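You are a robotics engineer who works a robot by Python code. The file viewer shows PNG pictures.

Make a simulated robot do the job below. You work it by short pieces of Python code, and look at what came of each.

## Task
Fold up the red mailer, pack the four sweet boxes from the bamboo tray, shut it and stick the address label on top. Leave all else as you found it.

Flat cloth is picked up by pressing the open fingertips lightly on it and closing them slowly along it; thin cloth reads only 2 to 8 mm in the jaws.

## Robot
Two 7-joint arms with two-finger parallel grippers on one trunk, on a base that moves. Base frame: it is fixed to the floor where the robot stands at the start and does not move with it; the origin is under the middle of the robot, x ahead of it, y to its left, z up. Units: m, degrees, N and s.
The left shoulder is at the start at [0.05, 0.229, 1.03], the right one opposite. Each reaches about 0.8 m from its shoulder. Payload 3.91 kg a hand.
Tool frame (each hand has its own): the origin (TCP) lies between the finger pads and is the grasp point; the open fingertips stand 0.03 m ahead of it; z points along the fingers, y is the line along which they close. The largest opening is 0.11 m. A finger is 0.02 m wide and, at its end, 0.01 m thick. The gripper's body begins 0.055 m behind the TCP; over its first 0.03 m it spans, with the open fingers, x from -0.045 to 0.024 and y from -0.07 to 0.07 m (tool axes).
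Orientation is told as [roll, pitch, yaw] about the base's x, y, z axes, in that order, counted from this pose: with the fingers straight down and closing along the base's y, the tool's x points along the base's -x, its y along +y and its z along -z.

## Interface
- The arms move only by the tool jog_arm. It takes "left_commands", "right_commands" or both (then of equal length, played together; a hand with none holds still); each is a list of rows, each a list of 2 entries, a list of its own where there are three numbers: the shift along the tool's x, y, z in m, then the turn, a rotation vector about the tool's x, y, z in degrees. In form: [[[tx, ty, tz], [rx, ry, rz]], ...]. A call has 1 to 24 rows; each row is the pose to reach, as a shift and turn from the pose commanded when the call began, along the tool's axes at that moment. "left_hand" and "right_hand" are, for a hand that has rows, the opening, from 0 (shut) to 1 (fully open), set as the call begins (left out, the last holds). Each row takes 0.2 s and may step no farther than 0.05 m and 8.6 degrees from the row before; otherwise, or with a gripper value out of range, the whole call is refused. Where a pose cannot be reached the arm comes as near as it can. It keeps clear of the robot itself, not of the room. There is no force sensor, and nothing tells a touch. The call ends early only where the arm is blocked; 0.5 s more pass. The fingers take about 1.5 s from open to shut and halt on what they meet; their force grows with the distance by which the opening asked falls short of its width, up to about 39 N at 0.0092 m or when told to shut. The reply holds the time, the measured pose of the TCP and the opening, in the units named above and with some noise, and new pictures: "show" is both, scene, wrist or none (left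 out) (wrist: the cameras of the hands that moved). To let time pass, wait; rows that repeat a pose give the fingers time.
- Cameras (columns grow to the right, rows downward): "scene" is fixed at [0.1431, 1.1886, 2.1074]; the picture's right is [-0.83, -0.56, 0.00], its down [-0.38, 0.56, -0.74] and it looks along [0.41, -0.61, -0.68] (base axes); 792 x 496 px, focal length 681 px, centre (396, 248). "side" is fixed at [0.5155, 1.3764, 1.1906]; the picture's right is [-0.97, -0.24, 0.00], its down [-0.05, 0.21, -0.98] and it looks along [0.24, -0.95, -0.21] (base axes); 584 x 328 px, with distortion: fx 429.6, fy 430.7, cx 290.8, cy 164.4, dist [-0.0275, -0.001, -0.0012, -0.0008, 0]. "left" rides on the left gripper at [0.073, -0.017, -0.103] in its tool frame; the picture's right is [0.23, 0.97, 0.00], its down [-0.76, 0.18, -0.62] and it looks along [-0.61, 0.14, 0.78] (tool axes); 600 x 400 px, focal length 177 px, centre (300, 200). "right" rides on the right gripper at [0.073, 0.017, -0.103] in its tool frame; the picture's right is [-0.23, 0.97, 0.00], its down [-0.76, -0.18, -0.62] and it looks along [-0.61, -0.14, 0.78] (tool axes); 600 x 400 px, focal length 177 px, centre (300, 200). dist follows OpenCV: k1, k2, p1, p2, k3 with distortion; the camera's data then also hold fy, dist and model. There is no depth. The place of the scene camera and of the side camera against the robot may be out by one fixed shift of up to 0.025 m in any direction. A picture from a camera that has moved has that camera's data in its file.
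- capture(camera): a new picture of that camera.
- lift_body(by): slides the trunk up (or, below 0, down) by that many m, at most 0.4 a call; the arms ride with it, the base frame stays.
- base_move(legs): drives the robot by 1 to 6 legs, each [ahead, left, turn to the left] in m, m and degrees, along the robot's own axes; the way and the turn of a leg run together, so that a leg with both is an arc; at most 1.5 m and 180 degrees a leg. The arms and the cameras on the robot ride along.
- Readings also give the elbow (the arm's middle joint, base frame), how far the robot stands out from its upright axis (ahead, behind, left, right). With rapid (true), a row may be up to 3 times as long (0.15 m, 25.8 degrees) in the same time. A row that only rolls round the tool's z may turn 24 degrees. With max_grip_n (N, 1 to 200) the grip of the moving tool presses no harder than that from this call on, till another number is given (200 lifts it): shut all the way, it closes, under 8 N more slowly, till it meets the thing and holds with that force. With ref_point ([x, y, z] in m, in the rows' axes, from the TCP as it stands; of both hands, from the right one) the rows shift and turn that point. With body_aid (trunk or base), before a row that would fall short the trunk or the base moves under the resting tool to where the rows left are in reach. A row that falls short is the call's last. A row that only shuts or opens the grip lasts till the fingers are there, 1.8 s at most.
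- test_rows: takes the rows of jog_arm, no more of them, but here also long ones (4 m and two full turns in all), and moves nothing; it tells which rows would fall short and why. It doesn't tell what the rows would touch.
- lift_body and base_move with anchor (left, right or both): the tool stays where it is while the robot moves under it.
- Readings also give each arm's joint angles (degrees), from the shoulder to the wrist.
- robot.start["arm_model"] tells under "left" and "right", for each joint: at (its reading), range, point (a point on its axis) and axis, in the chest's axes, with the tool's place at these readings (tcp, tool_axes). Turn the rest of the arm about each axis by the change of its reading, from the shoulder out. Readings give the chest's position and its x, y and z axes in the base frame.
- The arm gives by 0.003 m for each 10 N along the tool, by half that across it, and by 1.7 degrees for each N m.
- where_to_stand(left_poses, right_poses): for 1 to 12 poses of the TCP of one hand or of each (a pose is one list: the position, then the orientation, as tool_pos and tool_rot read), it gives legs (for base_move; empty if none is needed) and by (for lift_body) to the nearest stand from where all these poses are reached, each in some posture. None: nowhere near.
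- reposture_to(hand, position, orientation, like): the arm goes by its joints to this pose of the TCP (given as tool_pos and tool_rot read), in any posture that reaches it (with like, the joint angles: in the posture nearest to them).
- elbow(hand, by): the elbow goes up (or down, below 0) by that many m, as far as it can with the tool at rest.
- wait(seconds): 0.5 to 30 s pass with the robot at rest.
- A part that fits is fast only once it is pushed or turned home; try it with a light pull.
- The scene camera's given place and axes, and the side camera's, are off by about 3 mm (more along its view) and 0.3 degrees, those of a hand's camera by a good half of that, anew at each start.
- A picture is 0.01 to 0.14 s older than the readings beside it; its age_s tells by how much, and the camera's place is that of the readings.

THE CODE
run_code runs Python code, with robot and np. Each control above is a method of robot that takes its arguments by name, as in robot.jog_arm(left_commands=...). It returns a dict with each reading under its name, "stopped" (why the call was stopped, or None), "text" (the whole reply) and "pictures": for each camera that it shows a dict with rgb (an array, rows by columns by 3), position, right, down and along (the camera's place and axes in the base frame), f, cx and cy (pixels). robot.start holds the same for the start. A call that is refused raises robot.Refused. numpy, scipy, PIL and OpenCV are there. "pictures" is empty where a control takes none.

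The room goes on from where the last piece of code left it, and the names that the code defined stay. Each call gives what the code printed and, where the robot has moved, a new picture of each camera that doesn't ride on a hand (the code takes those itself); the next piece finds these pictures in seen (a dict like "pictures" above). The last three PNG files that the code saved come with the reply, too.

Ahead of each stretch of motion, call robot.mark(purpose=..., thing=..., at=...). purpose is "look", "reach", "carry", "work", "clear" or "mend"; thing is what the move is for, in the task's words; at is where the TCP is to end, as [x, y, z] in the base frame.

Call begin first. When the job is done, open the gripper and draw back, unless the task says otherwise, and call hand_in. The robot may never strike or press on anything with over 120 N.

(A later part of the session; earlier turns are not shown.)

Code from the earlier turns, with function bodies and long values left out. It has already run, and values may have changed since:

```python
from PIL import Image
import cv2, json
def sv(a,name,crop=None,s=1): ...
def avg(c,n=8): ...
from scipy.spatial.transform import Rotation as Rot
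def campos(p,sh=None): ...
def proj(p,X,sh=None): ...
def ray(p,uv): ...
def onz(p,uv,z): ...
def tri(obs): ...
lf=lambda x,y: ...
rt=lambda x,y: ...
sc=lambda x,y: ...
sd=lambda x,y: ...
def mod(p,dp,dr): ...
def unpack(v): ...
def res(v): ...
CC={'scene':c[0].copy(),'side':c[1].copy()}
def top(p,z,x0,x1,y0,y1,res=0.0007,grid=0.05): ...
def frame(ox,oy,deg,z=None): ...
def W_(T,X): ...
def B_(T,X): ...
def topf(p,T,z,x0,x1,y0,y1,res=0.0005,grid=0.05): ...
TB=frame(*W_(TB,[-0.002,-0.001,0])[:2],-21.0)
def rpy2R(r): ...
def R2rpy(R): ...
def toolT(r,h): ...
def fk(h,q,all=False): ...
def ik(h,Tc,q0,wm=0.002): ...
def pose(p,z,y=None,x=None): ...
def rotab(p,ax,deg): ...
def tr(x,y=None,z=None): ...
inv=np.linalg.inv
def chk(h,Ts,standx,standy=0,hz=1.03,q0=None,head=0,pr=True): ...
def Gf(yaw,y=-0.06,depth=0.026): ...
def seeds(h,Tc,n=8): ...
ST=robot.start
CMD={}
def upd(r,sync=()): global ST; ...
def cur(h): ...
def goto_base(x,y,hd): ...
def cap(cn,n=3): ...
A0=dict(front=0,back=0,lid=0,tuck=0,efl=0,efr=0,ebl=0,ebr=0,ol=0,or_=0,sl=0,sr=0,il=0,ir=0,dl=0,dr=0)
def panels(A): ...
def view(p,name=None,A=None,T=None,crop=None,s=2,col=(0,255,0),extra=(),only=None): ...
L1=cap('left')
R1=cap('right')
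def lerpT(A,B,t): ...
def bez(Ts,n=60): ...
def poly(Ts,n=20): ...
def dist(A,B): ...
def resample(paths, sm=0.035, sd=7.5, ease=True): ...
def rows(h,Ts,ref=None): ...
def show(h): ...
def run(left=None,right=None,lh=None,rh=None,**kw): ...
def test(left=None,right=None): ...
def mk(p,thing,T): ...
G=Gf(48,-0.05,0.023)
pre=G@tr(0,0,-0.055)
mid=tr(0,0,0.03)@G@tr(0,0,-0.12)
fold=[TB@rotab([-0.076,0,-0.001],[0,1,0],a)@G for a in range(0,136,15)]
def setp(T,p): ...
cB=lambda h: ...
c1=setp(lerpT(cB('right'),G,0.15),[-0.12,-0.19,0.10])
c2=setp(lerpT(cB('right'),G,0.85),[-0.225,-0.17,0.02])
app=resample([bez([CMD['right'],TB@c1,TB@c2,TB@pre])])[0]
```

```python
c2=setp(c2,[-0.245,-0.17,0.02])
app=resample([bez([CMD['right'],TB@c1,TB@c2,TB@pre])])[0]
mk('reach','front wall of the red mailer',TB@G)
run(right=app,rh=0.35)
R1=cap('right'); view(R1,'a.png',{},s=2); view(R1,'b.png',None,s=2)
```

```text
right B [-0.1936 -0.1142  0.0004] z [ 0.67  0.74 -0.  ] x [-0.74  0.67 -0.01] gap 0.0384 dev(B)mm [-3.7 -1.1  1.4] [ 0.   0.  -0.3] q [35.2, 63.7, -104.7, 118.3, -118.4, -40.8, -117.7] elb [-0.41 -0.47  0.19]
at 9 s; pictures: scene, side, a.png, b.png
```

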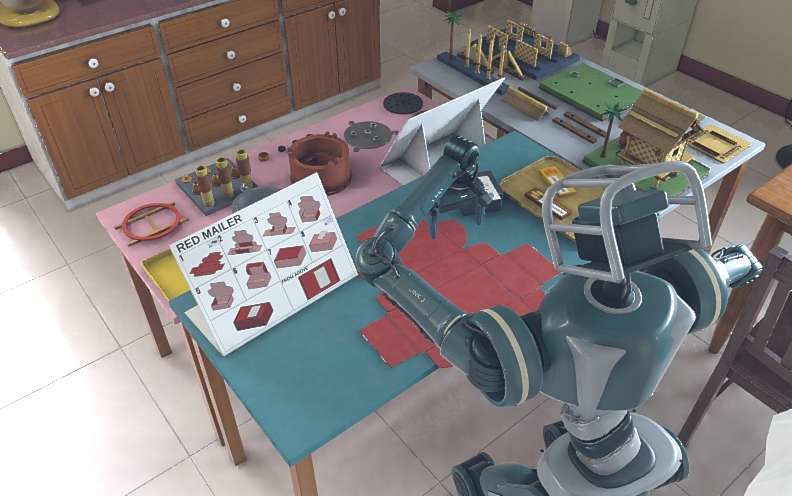

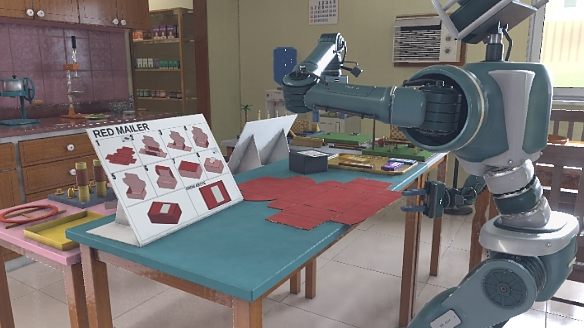

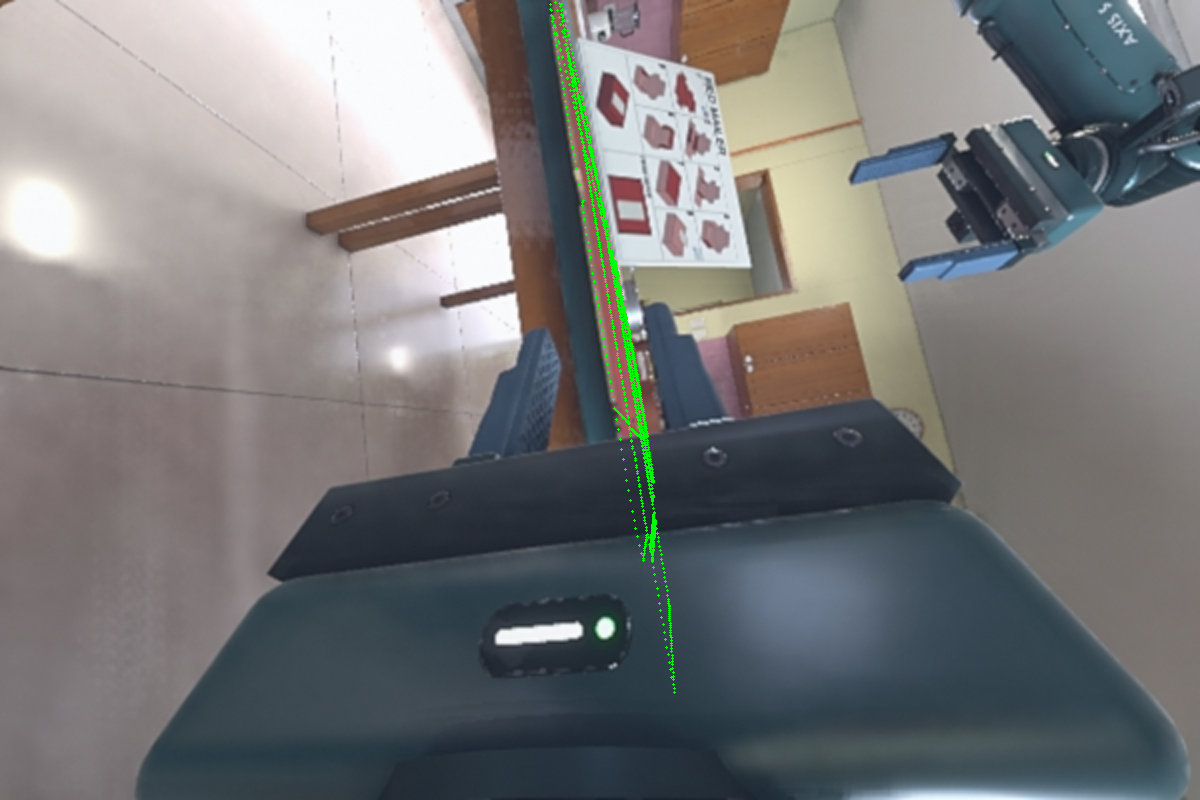

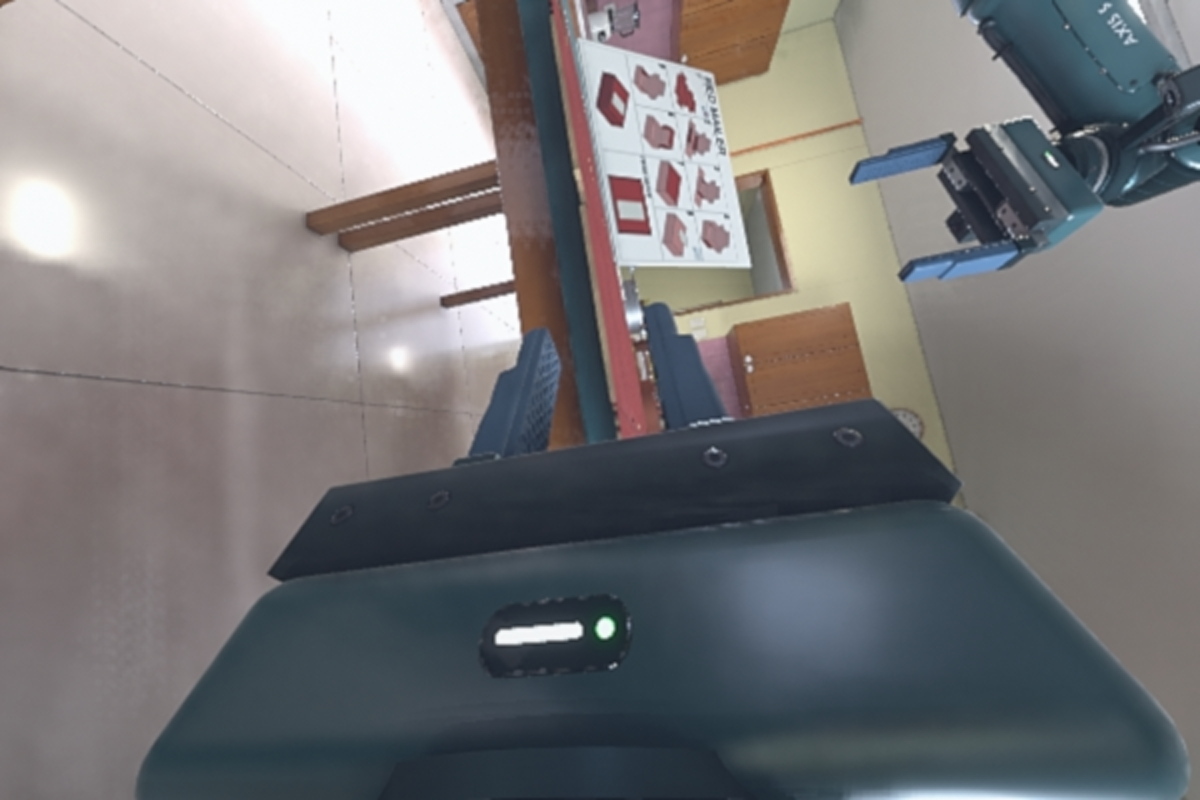

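```python
R1=cap('right',8)
print(ST['chest position'],ST['chest axes'],ST['robot x, y, heading'])
CAMT={}
for h in('left','right'):
    p=cap(h,1); Tc=np.eye(4); Tc[:3,0]=p['right']; Tc[:3,1]=p['down']; Tc[:3,2]=p['along']; Tc[:3,3]=p['position']
    print(h,np.round(inv(cur(h))@Tc,4))
# vertical plane at the front wall's edge
F=TB@pose([-0.156,0,0],[-1,0,0],x=[0,0,1])
sv(topf(R1,F,0,-0.04,0.03,-0.12,0.12,0.00017,0.01),'a.png')
```

```text
[0.2737, 0.2775, 1.1001] [[0.8513, -0.5246, 0.0], [0.5246, 0.8513, 0.0], [0.0, 0.0, 1.0]] [0.27, 0.2759, -31.7]
left [[ 2.256e-01 -7.606e-01 -6.087e-01  7.270e-02]
 [ 9.743e-01  1.755e-01  1.416e-01 -1.630e-02]
 [-8.000e-04 -6.250e-01  7.806e-01 -1.026e-01]
 [ 0.000e+00  0.000e+00  0.000e+00  1.000e+00]]
right [[-2.272e-01 -7.626e-01 -6.057e-01  7.270e-02]
 [ 9.738e-01 -1.779e-01 -1.414e-01  1.660e-02]
 [ 1.000e-04 -6.219e-01  7.830e-01 -1.028e-01]
 [ 0.000e+00  0.000e+00  0.000e+00  1.000e+00]]
at 9 s; pictures: a.png
```

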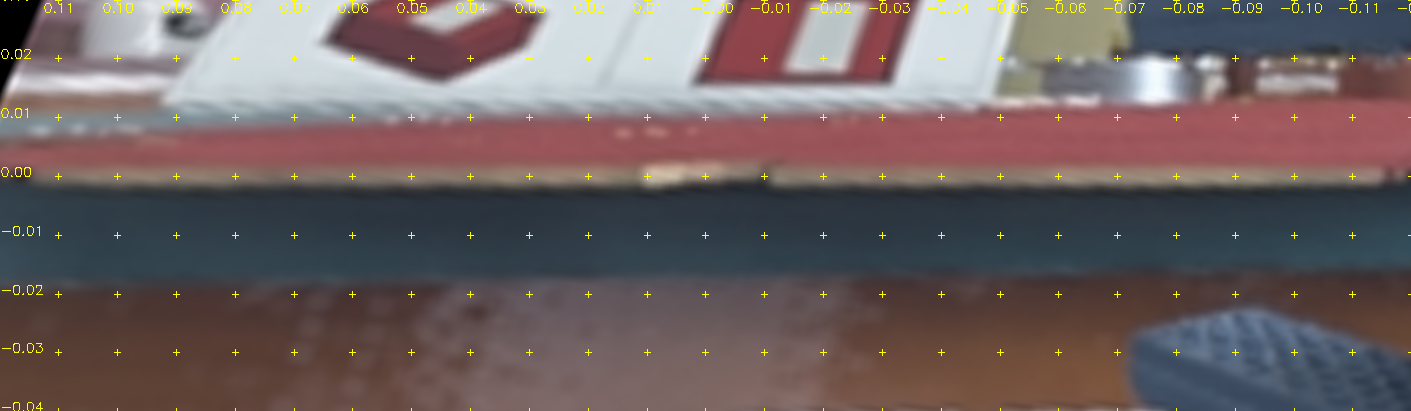

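```python
CMD['right']=cur('right')
G=tr(0,0,0.001)@Gf(48,-0.05,0.023)
run(right=resample([poly([CMD['right'],TB@G])],sm=0.02)[0],rh=0.25)
run(right=[CMD['right']],rh=0,max_grip_n=28)
R1=cap('right'); view(R1,'a.png',None,crop=(200,80,420,240),s=5)
L1=cap('left'); view(L1,'b.png',{},crop=(60,0,500,220),s=3)
```

```text
right B [-0.1497 -0.0726 -0.0019] z [ 0.67  0.74 -0.  ] x [-0.74  0.67  0.  ] gap 0.0274 dev(B)mm [ 3.4 -0.4 -1.9] [0.1 0.  0.2] q [35.2, 54.5, -99.0, 115.1, -109.6, -34.5, -123.0] elb [-0.38 -0.45  0.16]
right B [-0.15   -0.0716 -0.0002] z [0.67 0.74 0.  ] x [-0.74  0.67  0.  ] gap 0.0025 dev(B)mm [ 3.1  0.7 -0.2] [-0.2 -0.1 -0. ] q [35.1, 54.5, -98.9, 115.1, -109.8, -34.7, -123.0] elb [-0.38 -0.45  0.16]
at 11 s; pictures: scene, side, a.png, b.png
```

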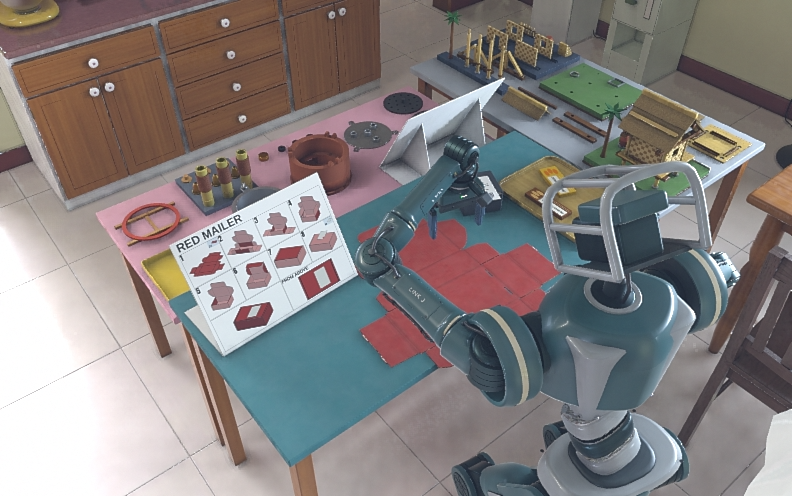

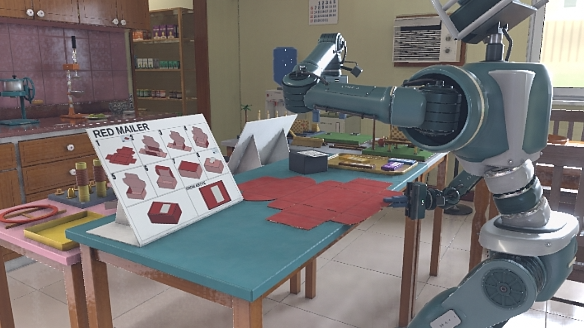

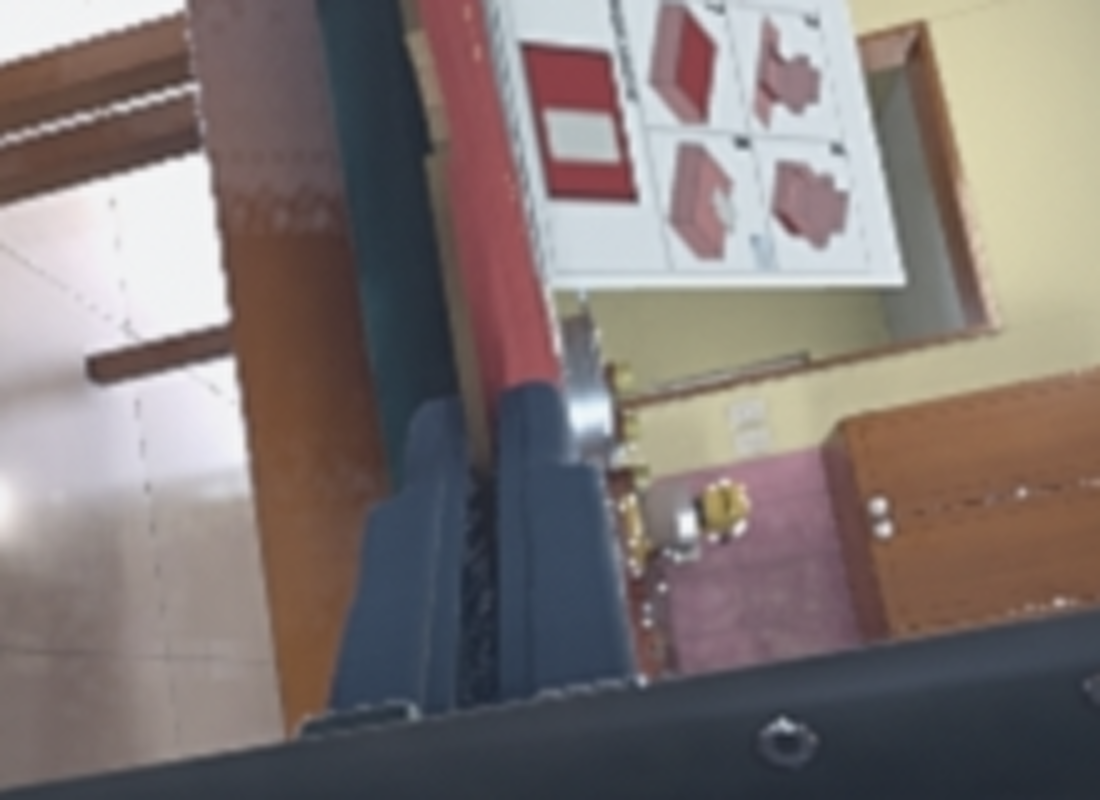

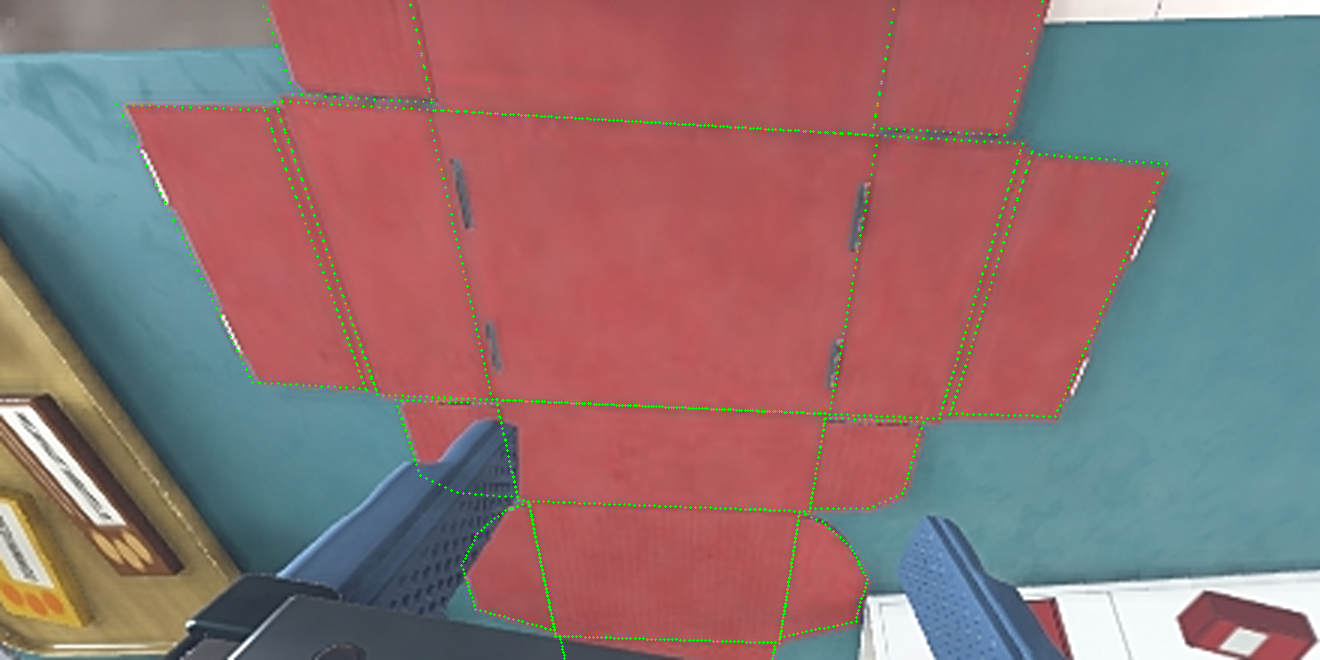

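```python
CMD['right']=tr(TB[:3,:3]@np.array([0.0032,0.0003,-0.0007]))@CMD['right']
G=cB('right')
HF=np.array([-0.076,0,0.001])
def ff(a,T=None): return (TB if T is None else T)@rotab(HF,[0,1,0],a)@G
mk('work','front wall of the red mailer',ff(90))
run(right=[ff(a) for a in [3]+list(np.linspace(10,112,15))+[115]])
D1=cap('side',2); L1=cap('left',2)
view(D1,'a.png',{'front':115},crop=(220,100,440,250),s=5)
run(right=[ff(a) for a in (111,104,97,92,90)])
view(L1,'b.png',{'front':115},crop=(60,0,500,220),s=3)
L1=cap('left',2); view(L1,'c.png',{'front':90},crop=(60,0,500,220),s=3)
```

```text
right B [-0.0438 -0.0739  0.0705] z [-0.28  0.74 -0.6 ] x [0.32 0.67 0.67] gap 0.0025 dev(B)mm [ 2.5 -1.9  1.9] [0.1 0.1 0.1] q [106.2, 19.5, -143.4, 85.8, 6.1, 54.2, -89.7] elb [-0.18 -0.34  0.39]
right B [-0.0784 -0.0733  0.0777] z [ 0.    0.74 -0.67] x [0.01 0.67 0.74] gap 0.0025 dev(B)mm [-0.7 -1.4  2.9] [-0.1 -0.1  0.4] q [108.5, 34.4, -136.8, 109.3, -14.4, 25.8, -93.1] elb [-0.22 -0.4   0.39]
at 16 s; pictures: scene, side, a.png, b.png, c.png
```

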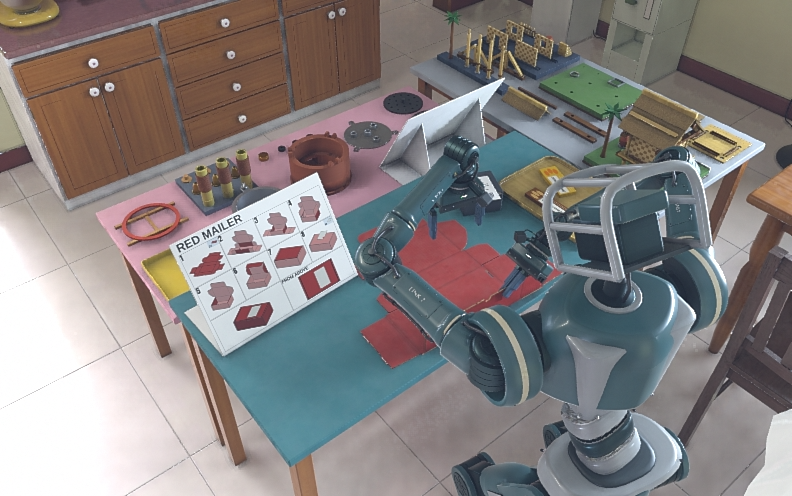

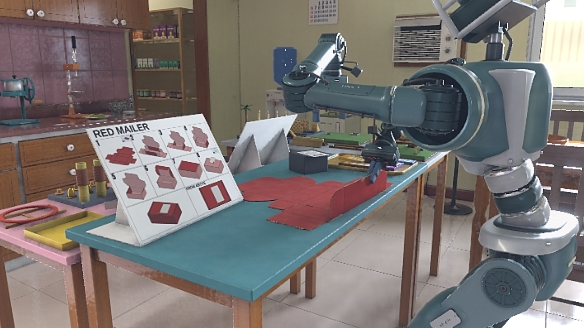

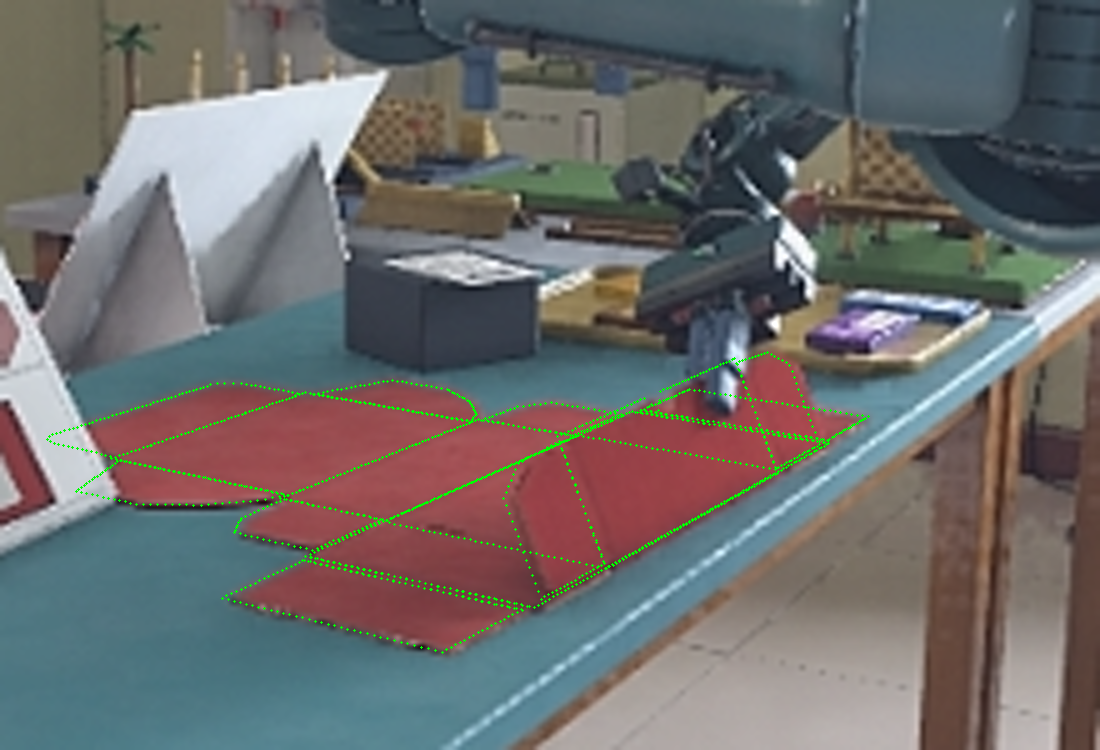

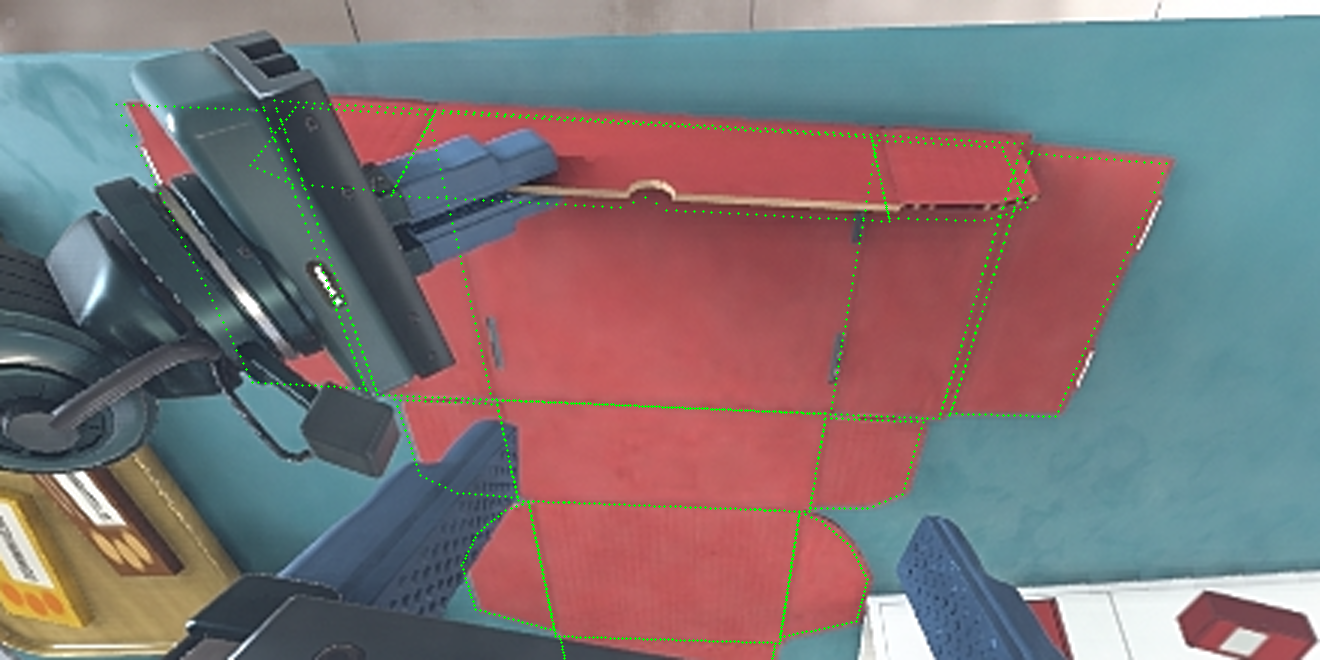

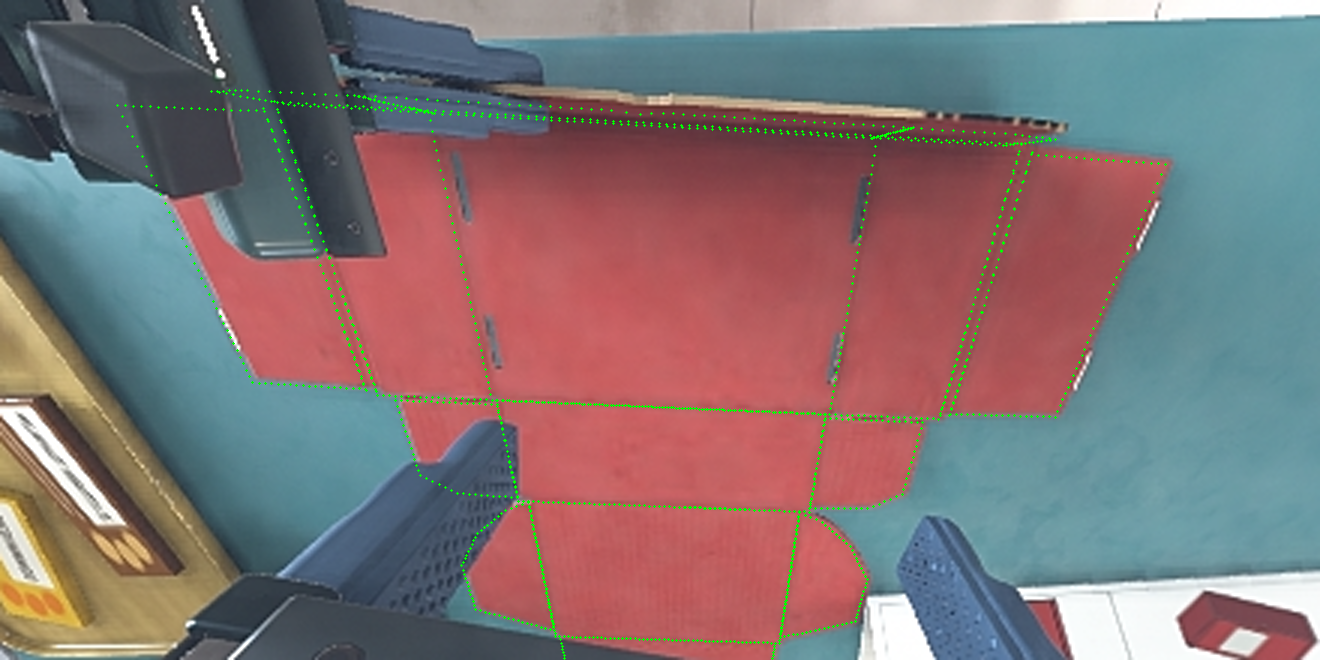

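```python
run(right=[tr(0,0,-0.0035)@CMD['right']]*2,rh=0.36)
L1=cap('left',3); R1=cap('right',3); D1=cap('side',3)
view(L1,'a.png',{'front':90},crop=(60,0,500,220),s=3)
view(R1,'b.png',{'front':90},crop=(100,0,500,260),s=3)
view(D1,'c.png',{'front':90},crop=(260,140,420,250),s=7)
```

```text
right B [-0.0774 -0.0748  0.0706] z [ 0.    0.74 -0.67] x [0.01 0.67 0.74] gap 0.0398 dev(B)mm [ 0.3 -2.8 -0.7] [-0.  -0.1  0.4] q [107.7, 34.4, -136.8, 109.2, -14.7, 25.3, -93.3] elb [-0.22 -0.4   0.39]
at 17 s; pictures: scene, side, a.png, b.png, c.png
```

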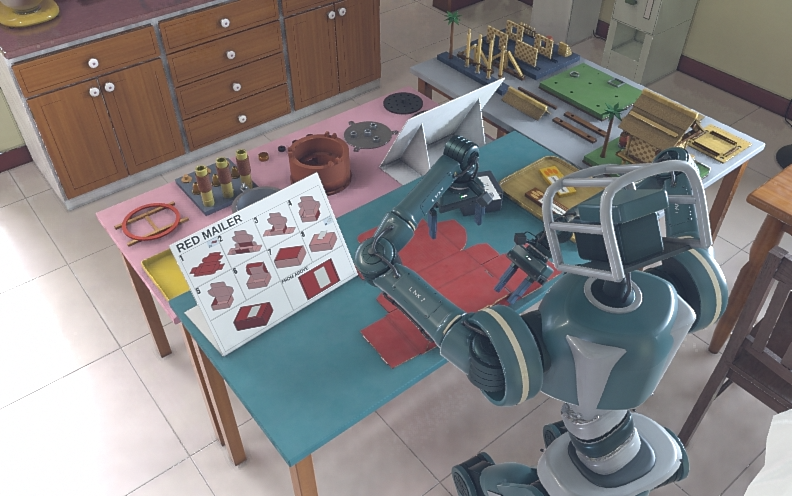

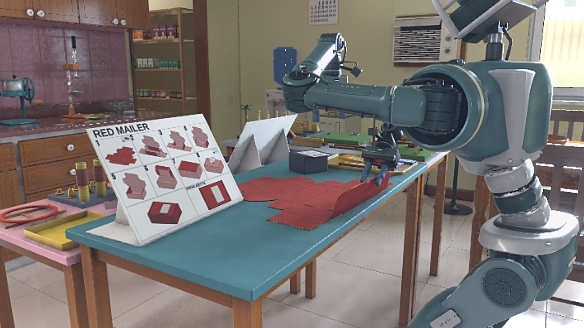

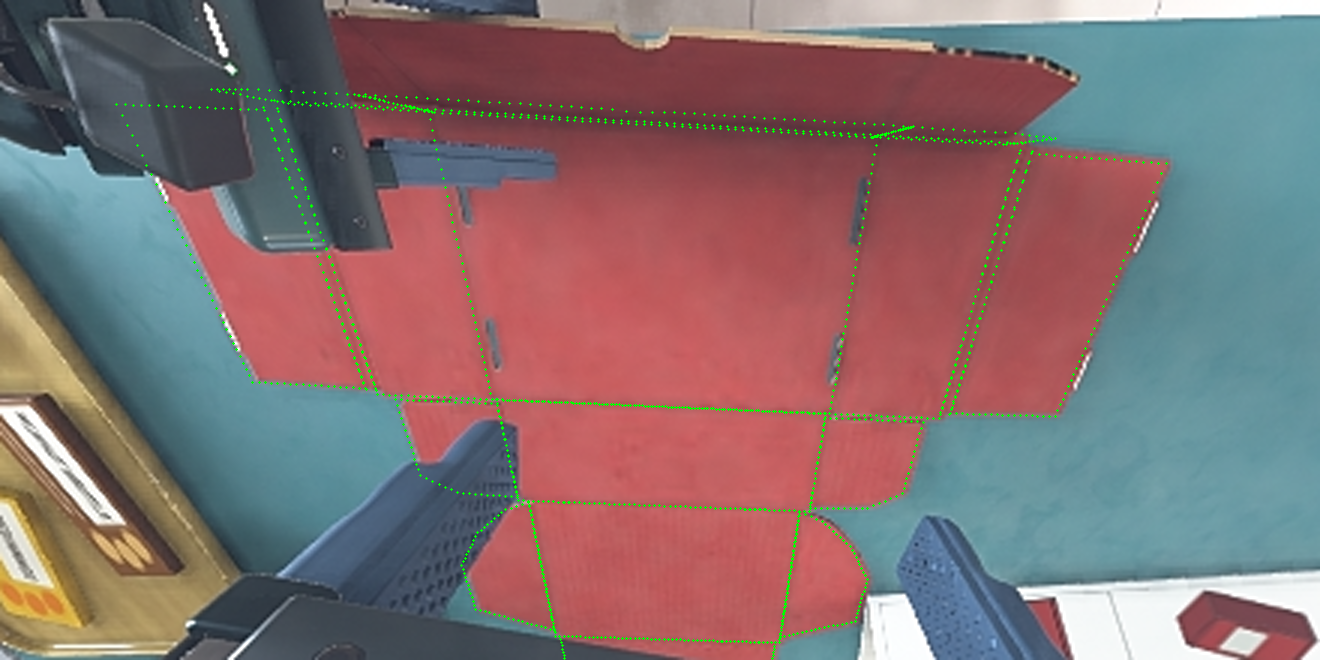

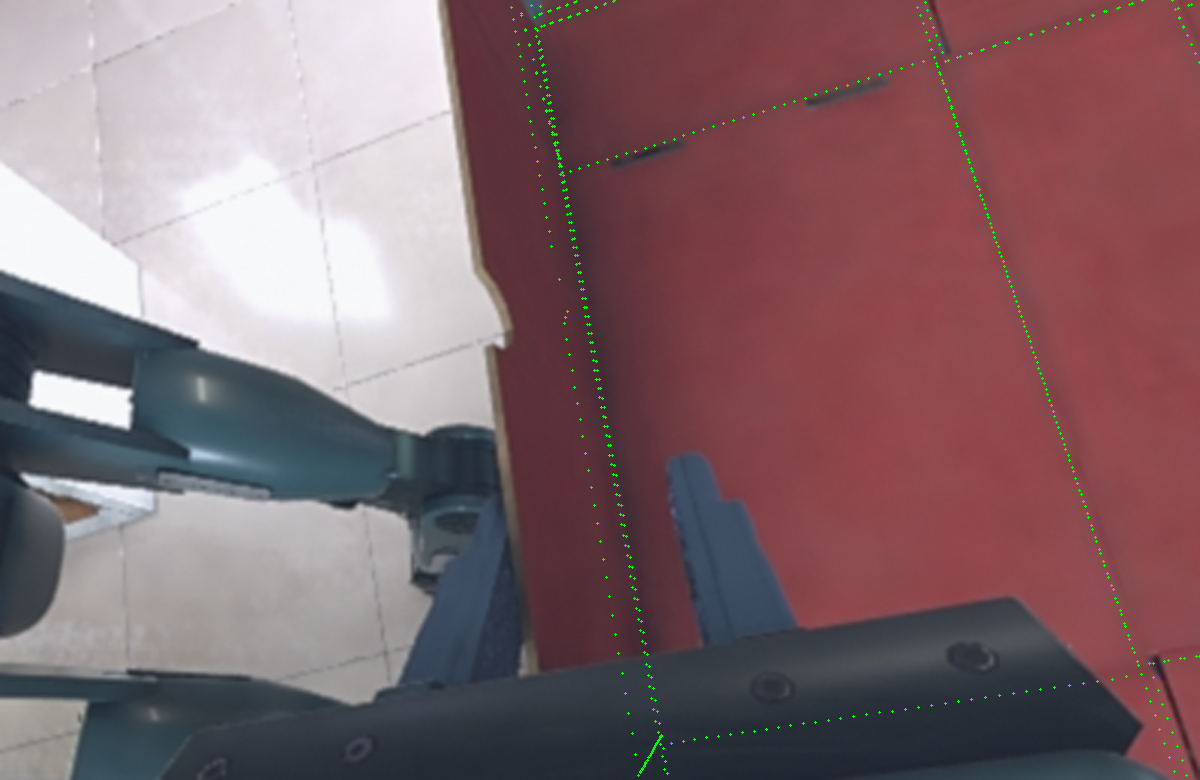

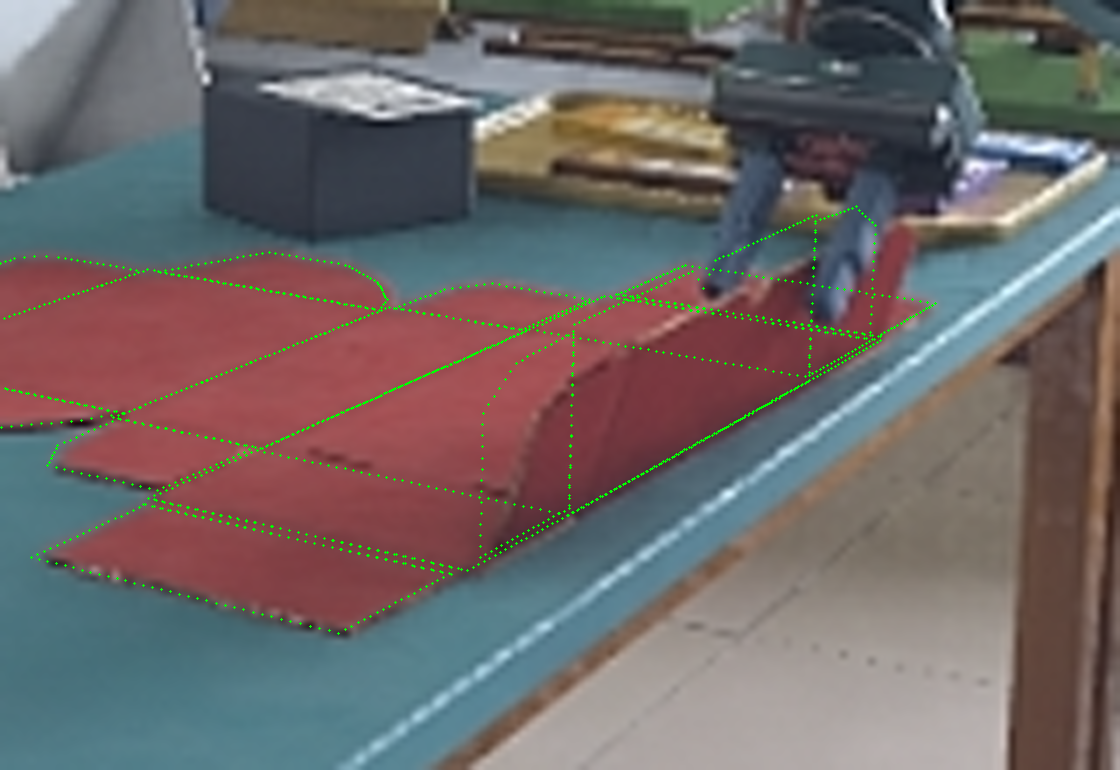

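```python
run(right=[CMD['right']],rh=0.85)
L1=cap('left',3); R1=cap('right',3); D1=cap('side',3)
view(R1,'b.png',{'front':70},crop=(100,0,500,260),s=3)
view(D1,'c.png',{'front':70},crop=(260,140,420,250),s=7)
```

```text
right B [-0.0774 -0.0747  0.0707] z [-0.    0.74 -0.67] x [0.01 0.67 0.74] gap 0.0934 dev(B)mm [ 0.3 -2.7 -0.6] [ 0.1 -0.1  0.4] q [107.7, 34.4, -136.8, 109.2, -14.8, 25.3, -93.3] elb [-0.22 -0.4   0.39]
at 18 s; pictures: scene, side, b.png, c.png
```

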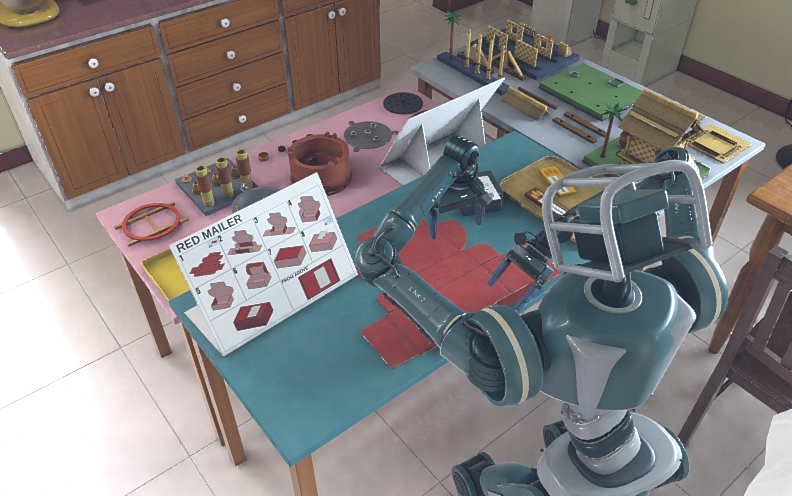

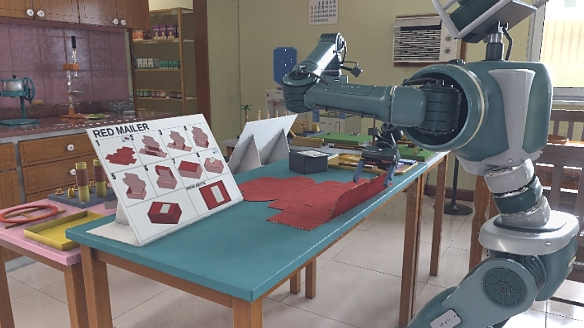

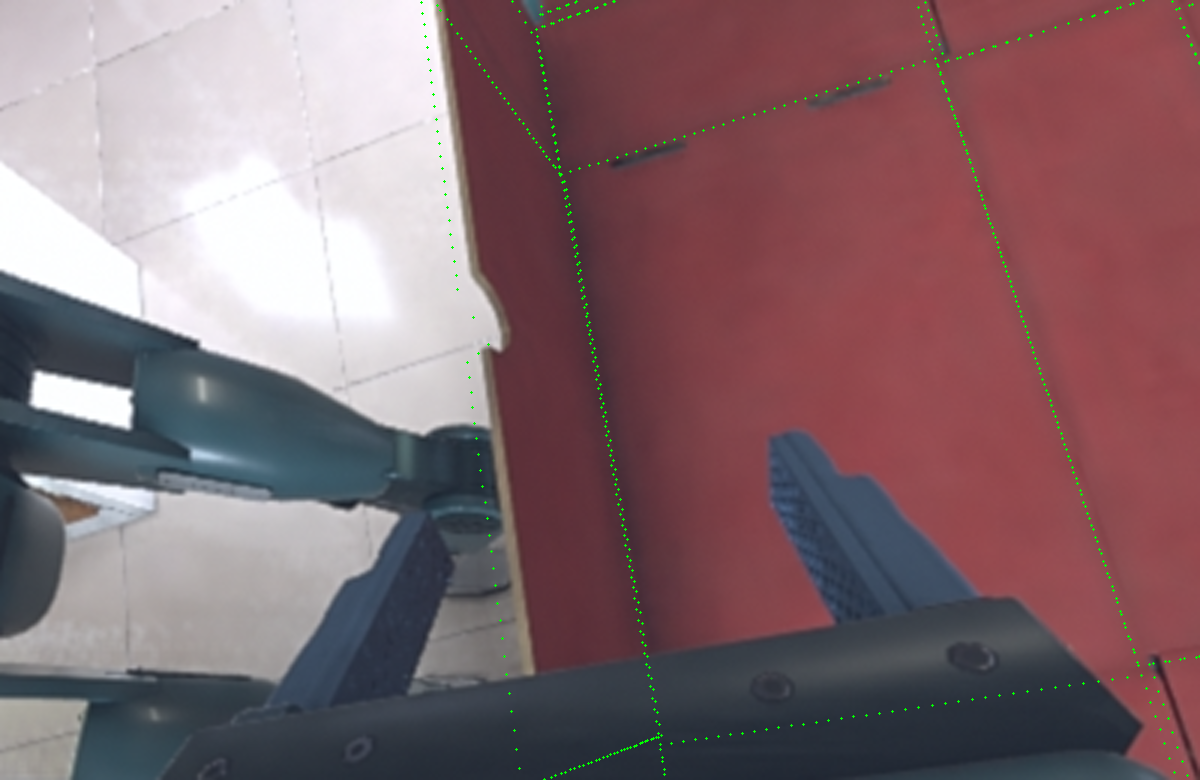

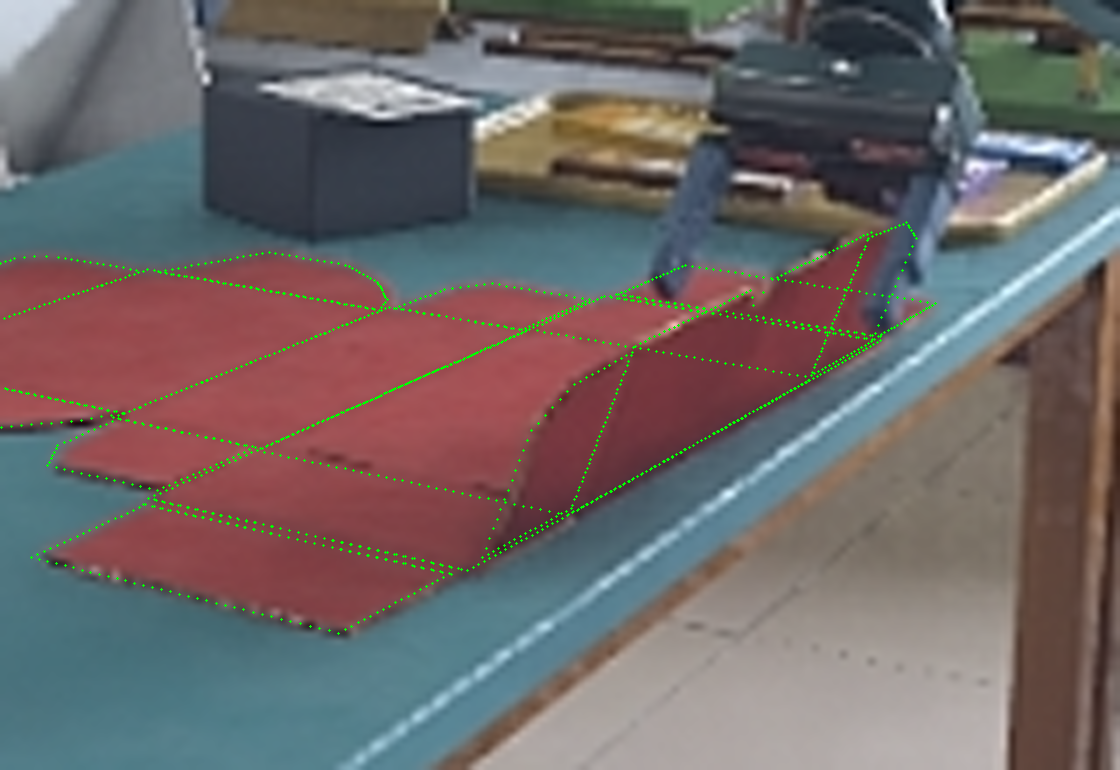

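```python
def grip_pts(gap):
    g=gap/2; P=[]
    for s in(1,-1):
        for x in(-.0125,.0125):
            P+=[[x,s*g,.03],[x,s*(g+.009),.03],[x,s*(g+.014),.006],[x,s*(g+.016),-.055]]
        for x in(-.045,.024):
            P+=[[x,s*max(.063,g+.017),-.055],[x,s*.063,-.085],[x,s*.06,-.11]]
    for a in np.arange(0,6.28,.785): P+=[[.048*np.cos(a),.048*np.sin(a),-.14],[.055*np.cos(a),.055*np.sin(a),-.19]]
    for dx in(-.018,.022):
        for dy in(-.035,.035):
            for dz in(-.03,.008): P.append([.073+dx,dy,-.103+dz])
    return np.array(P)
def lowest(T,gap=0.003):
    Q=W_(T,grip_pts(gap)); i=Q[:,2].argmin(); return np.round(Q[i],3)
HF=np.array([-0.0765,0,0.0])
G=tr(0,0,0.001)@Gf(35,-0.03,0.026)
for a in(120,134,140): print(a,lowest(inv(TB)@ff(a)))
p1=resample([poly([CMD['right'],ff(73)])],sm=0.02,sd=6)[0]
p2=[ff(a) for a in [77]+list(np.linspace(84,131,8))+[134]]
r=test(right=p1+p2)
```

```text
120 [-0.044 -0.04   0.035]
134 [-0.037 -0.04   0.026]
140 [ 0.039 -0.116  0.014]
every row is in reach
at 18 s; pictures: scene, side
```

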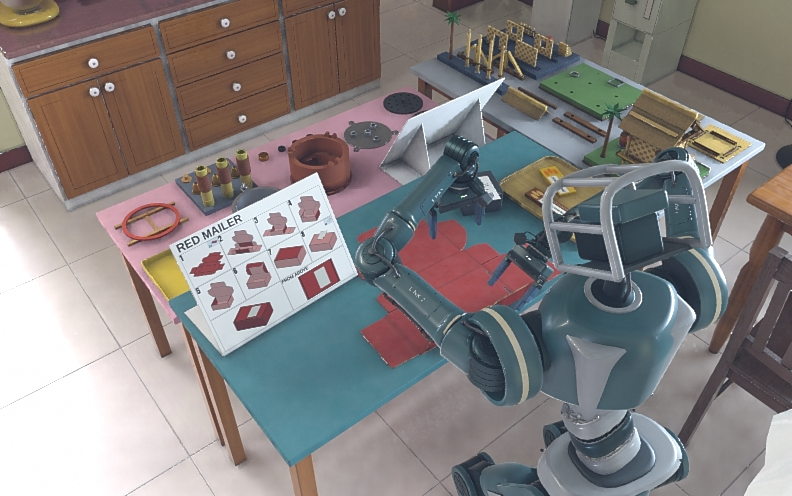

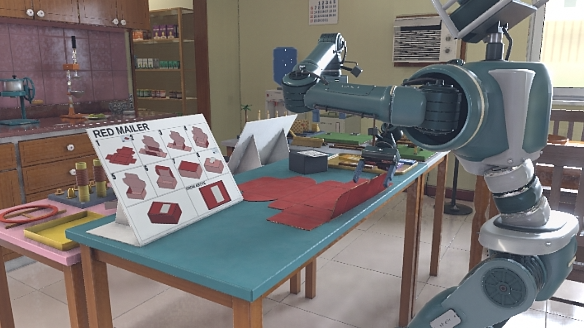

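```python
mk('work','front wall of the red mailer',ff(88))
run(right=p1,rh=0.25)
run(right=[CMD['right']],rh=0)
run(right=p2)
D1=cap('side',2); view(D1,'a.png',{'front':134},crop=(260,140,420,250),s=7)
run(right=[ff(a) for a in [130]+list(np.linspace(122,91,5))+[88]])
run(right=[CMD['right']],rh=0.3)
L1=cap('left',3); R1=cap('right',3); D1=cap('side',3)
view(R1,'b.png',{'front':88},crop=(100,0,500,260),s=3)
view(D1,'c.png',{'front':88},crop=(260,140,420,250),s=7)
```

```text
right B [-0.0997 -0.0493  0.0749] z [ 0.24  0.58 -0.78] x [-0.16  0.82  0.55] gap 0.0419 dev(B)mm [-0.4 -2.1  0.3] [0.1 0.2 0.2] q [86.7, 43.4, -106.5, 125.6, -109.3, 38.1, -18.2] elb [-0.25 -0.43  0.3 ]
right B [-0.0997 -0.0495  0.0748] z [ 0.24  0.58 -0.78] x [-0.16  0.82  0.55] gap 0.0029 dev(B)mm [-0.3 -2.3  0.2] [0.2 0.3 0.2] q [86.6, 43.5, -106.5, 125.4, -108.8, 37.9, -18.8] elb [-0.25 -0.43  0.3 ]
right B [-0.0223 -0.0498  0.0569] z [-0.57  0.57 -0.59] x [0.4  0.82 0.41] gap 0.003 dev(B)mm [-0.  -2.6  0.8] [ 0.   0.1 -0.1] q [77.3, 15.1, -97.0, 59.0, -42.6, 88.9, -49.0] elb [-0.16 -0.31  0.25]
right B [-0.0791 -0.0488  0.0791] z [ 0.03  0.58 -0.82] x [-0.02  0.82  0.58] gap 0.0029 dev(B)mm [ 0.2 -1.5  1.1] [-0.1  0.1  0.3] q [88.6, 38.5, -104.3, 113.1, -79.3, 44.8, -34.7] elb [-0.23 -0.41  0.31]
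right B [-0.0791 -0.0488  0.0791] z [ 0.03  0.58 -0.82] x [-0.02  0.82  0.58] gap 0.0326 dev(B)mm [ 0.1 -1.6  1.1] [-0.1  0.1  0.3] q [88.5, 38.6, -104.3, 113.1, -79.3, 44.8, -34.7] elb [-0.23 -0.41  0.31]
at 27 s; pictures: scene, side, a.png, b.png, c.png
```

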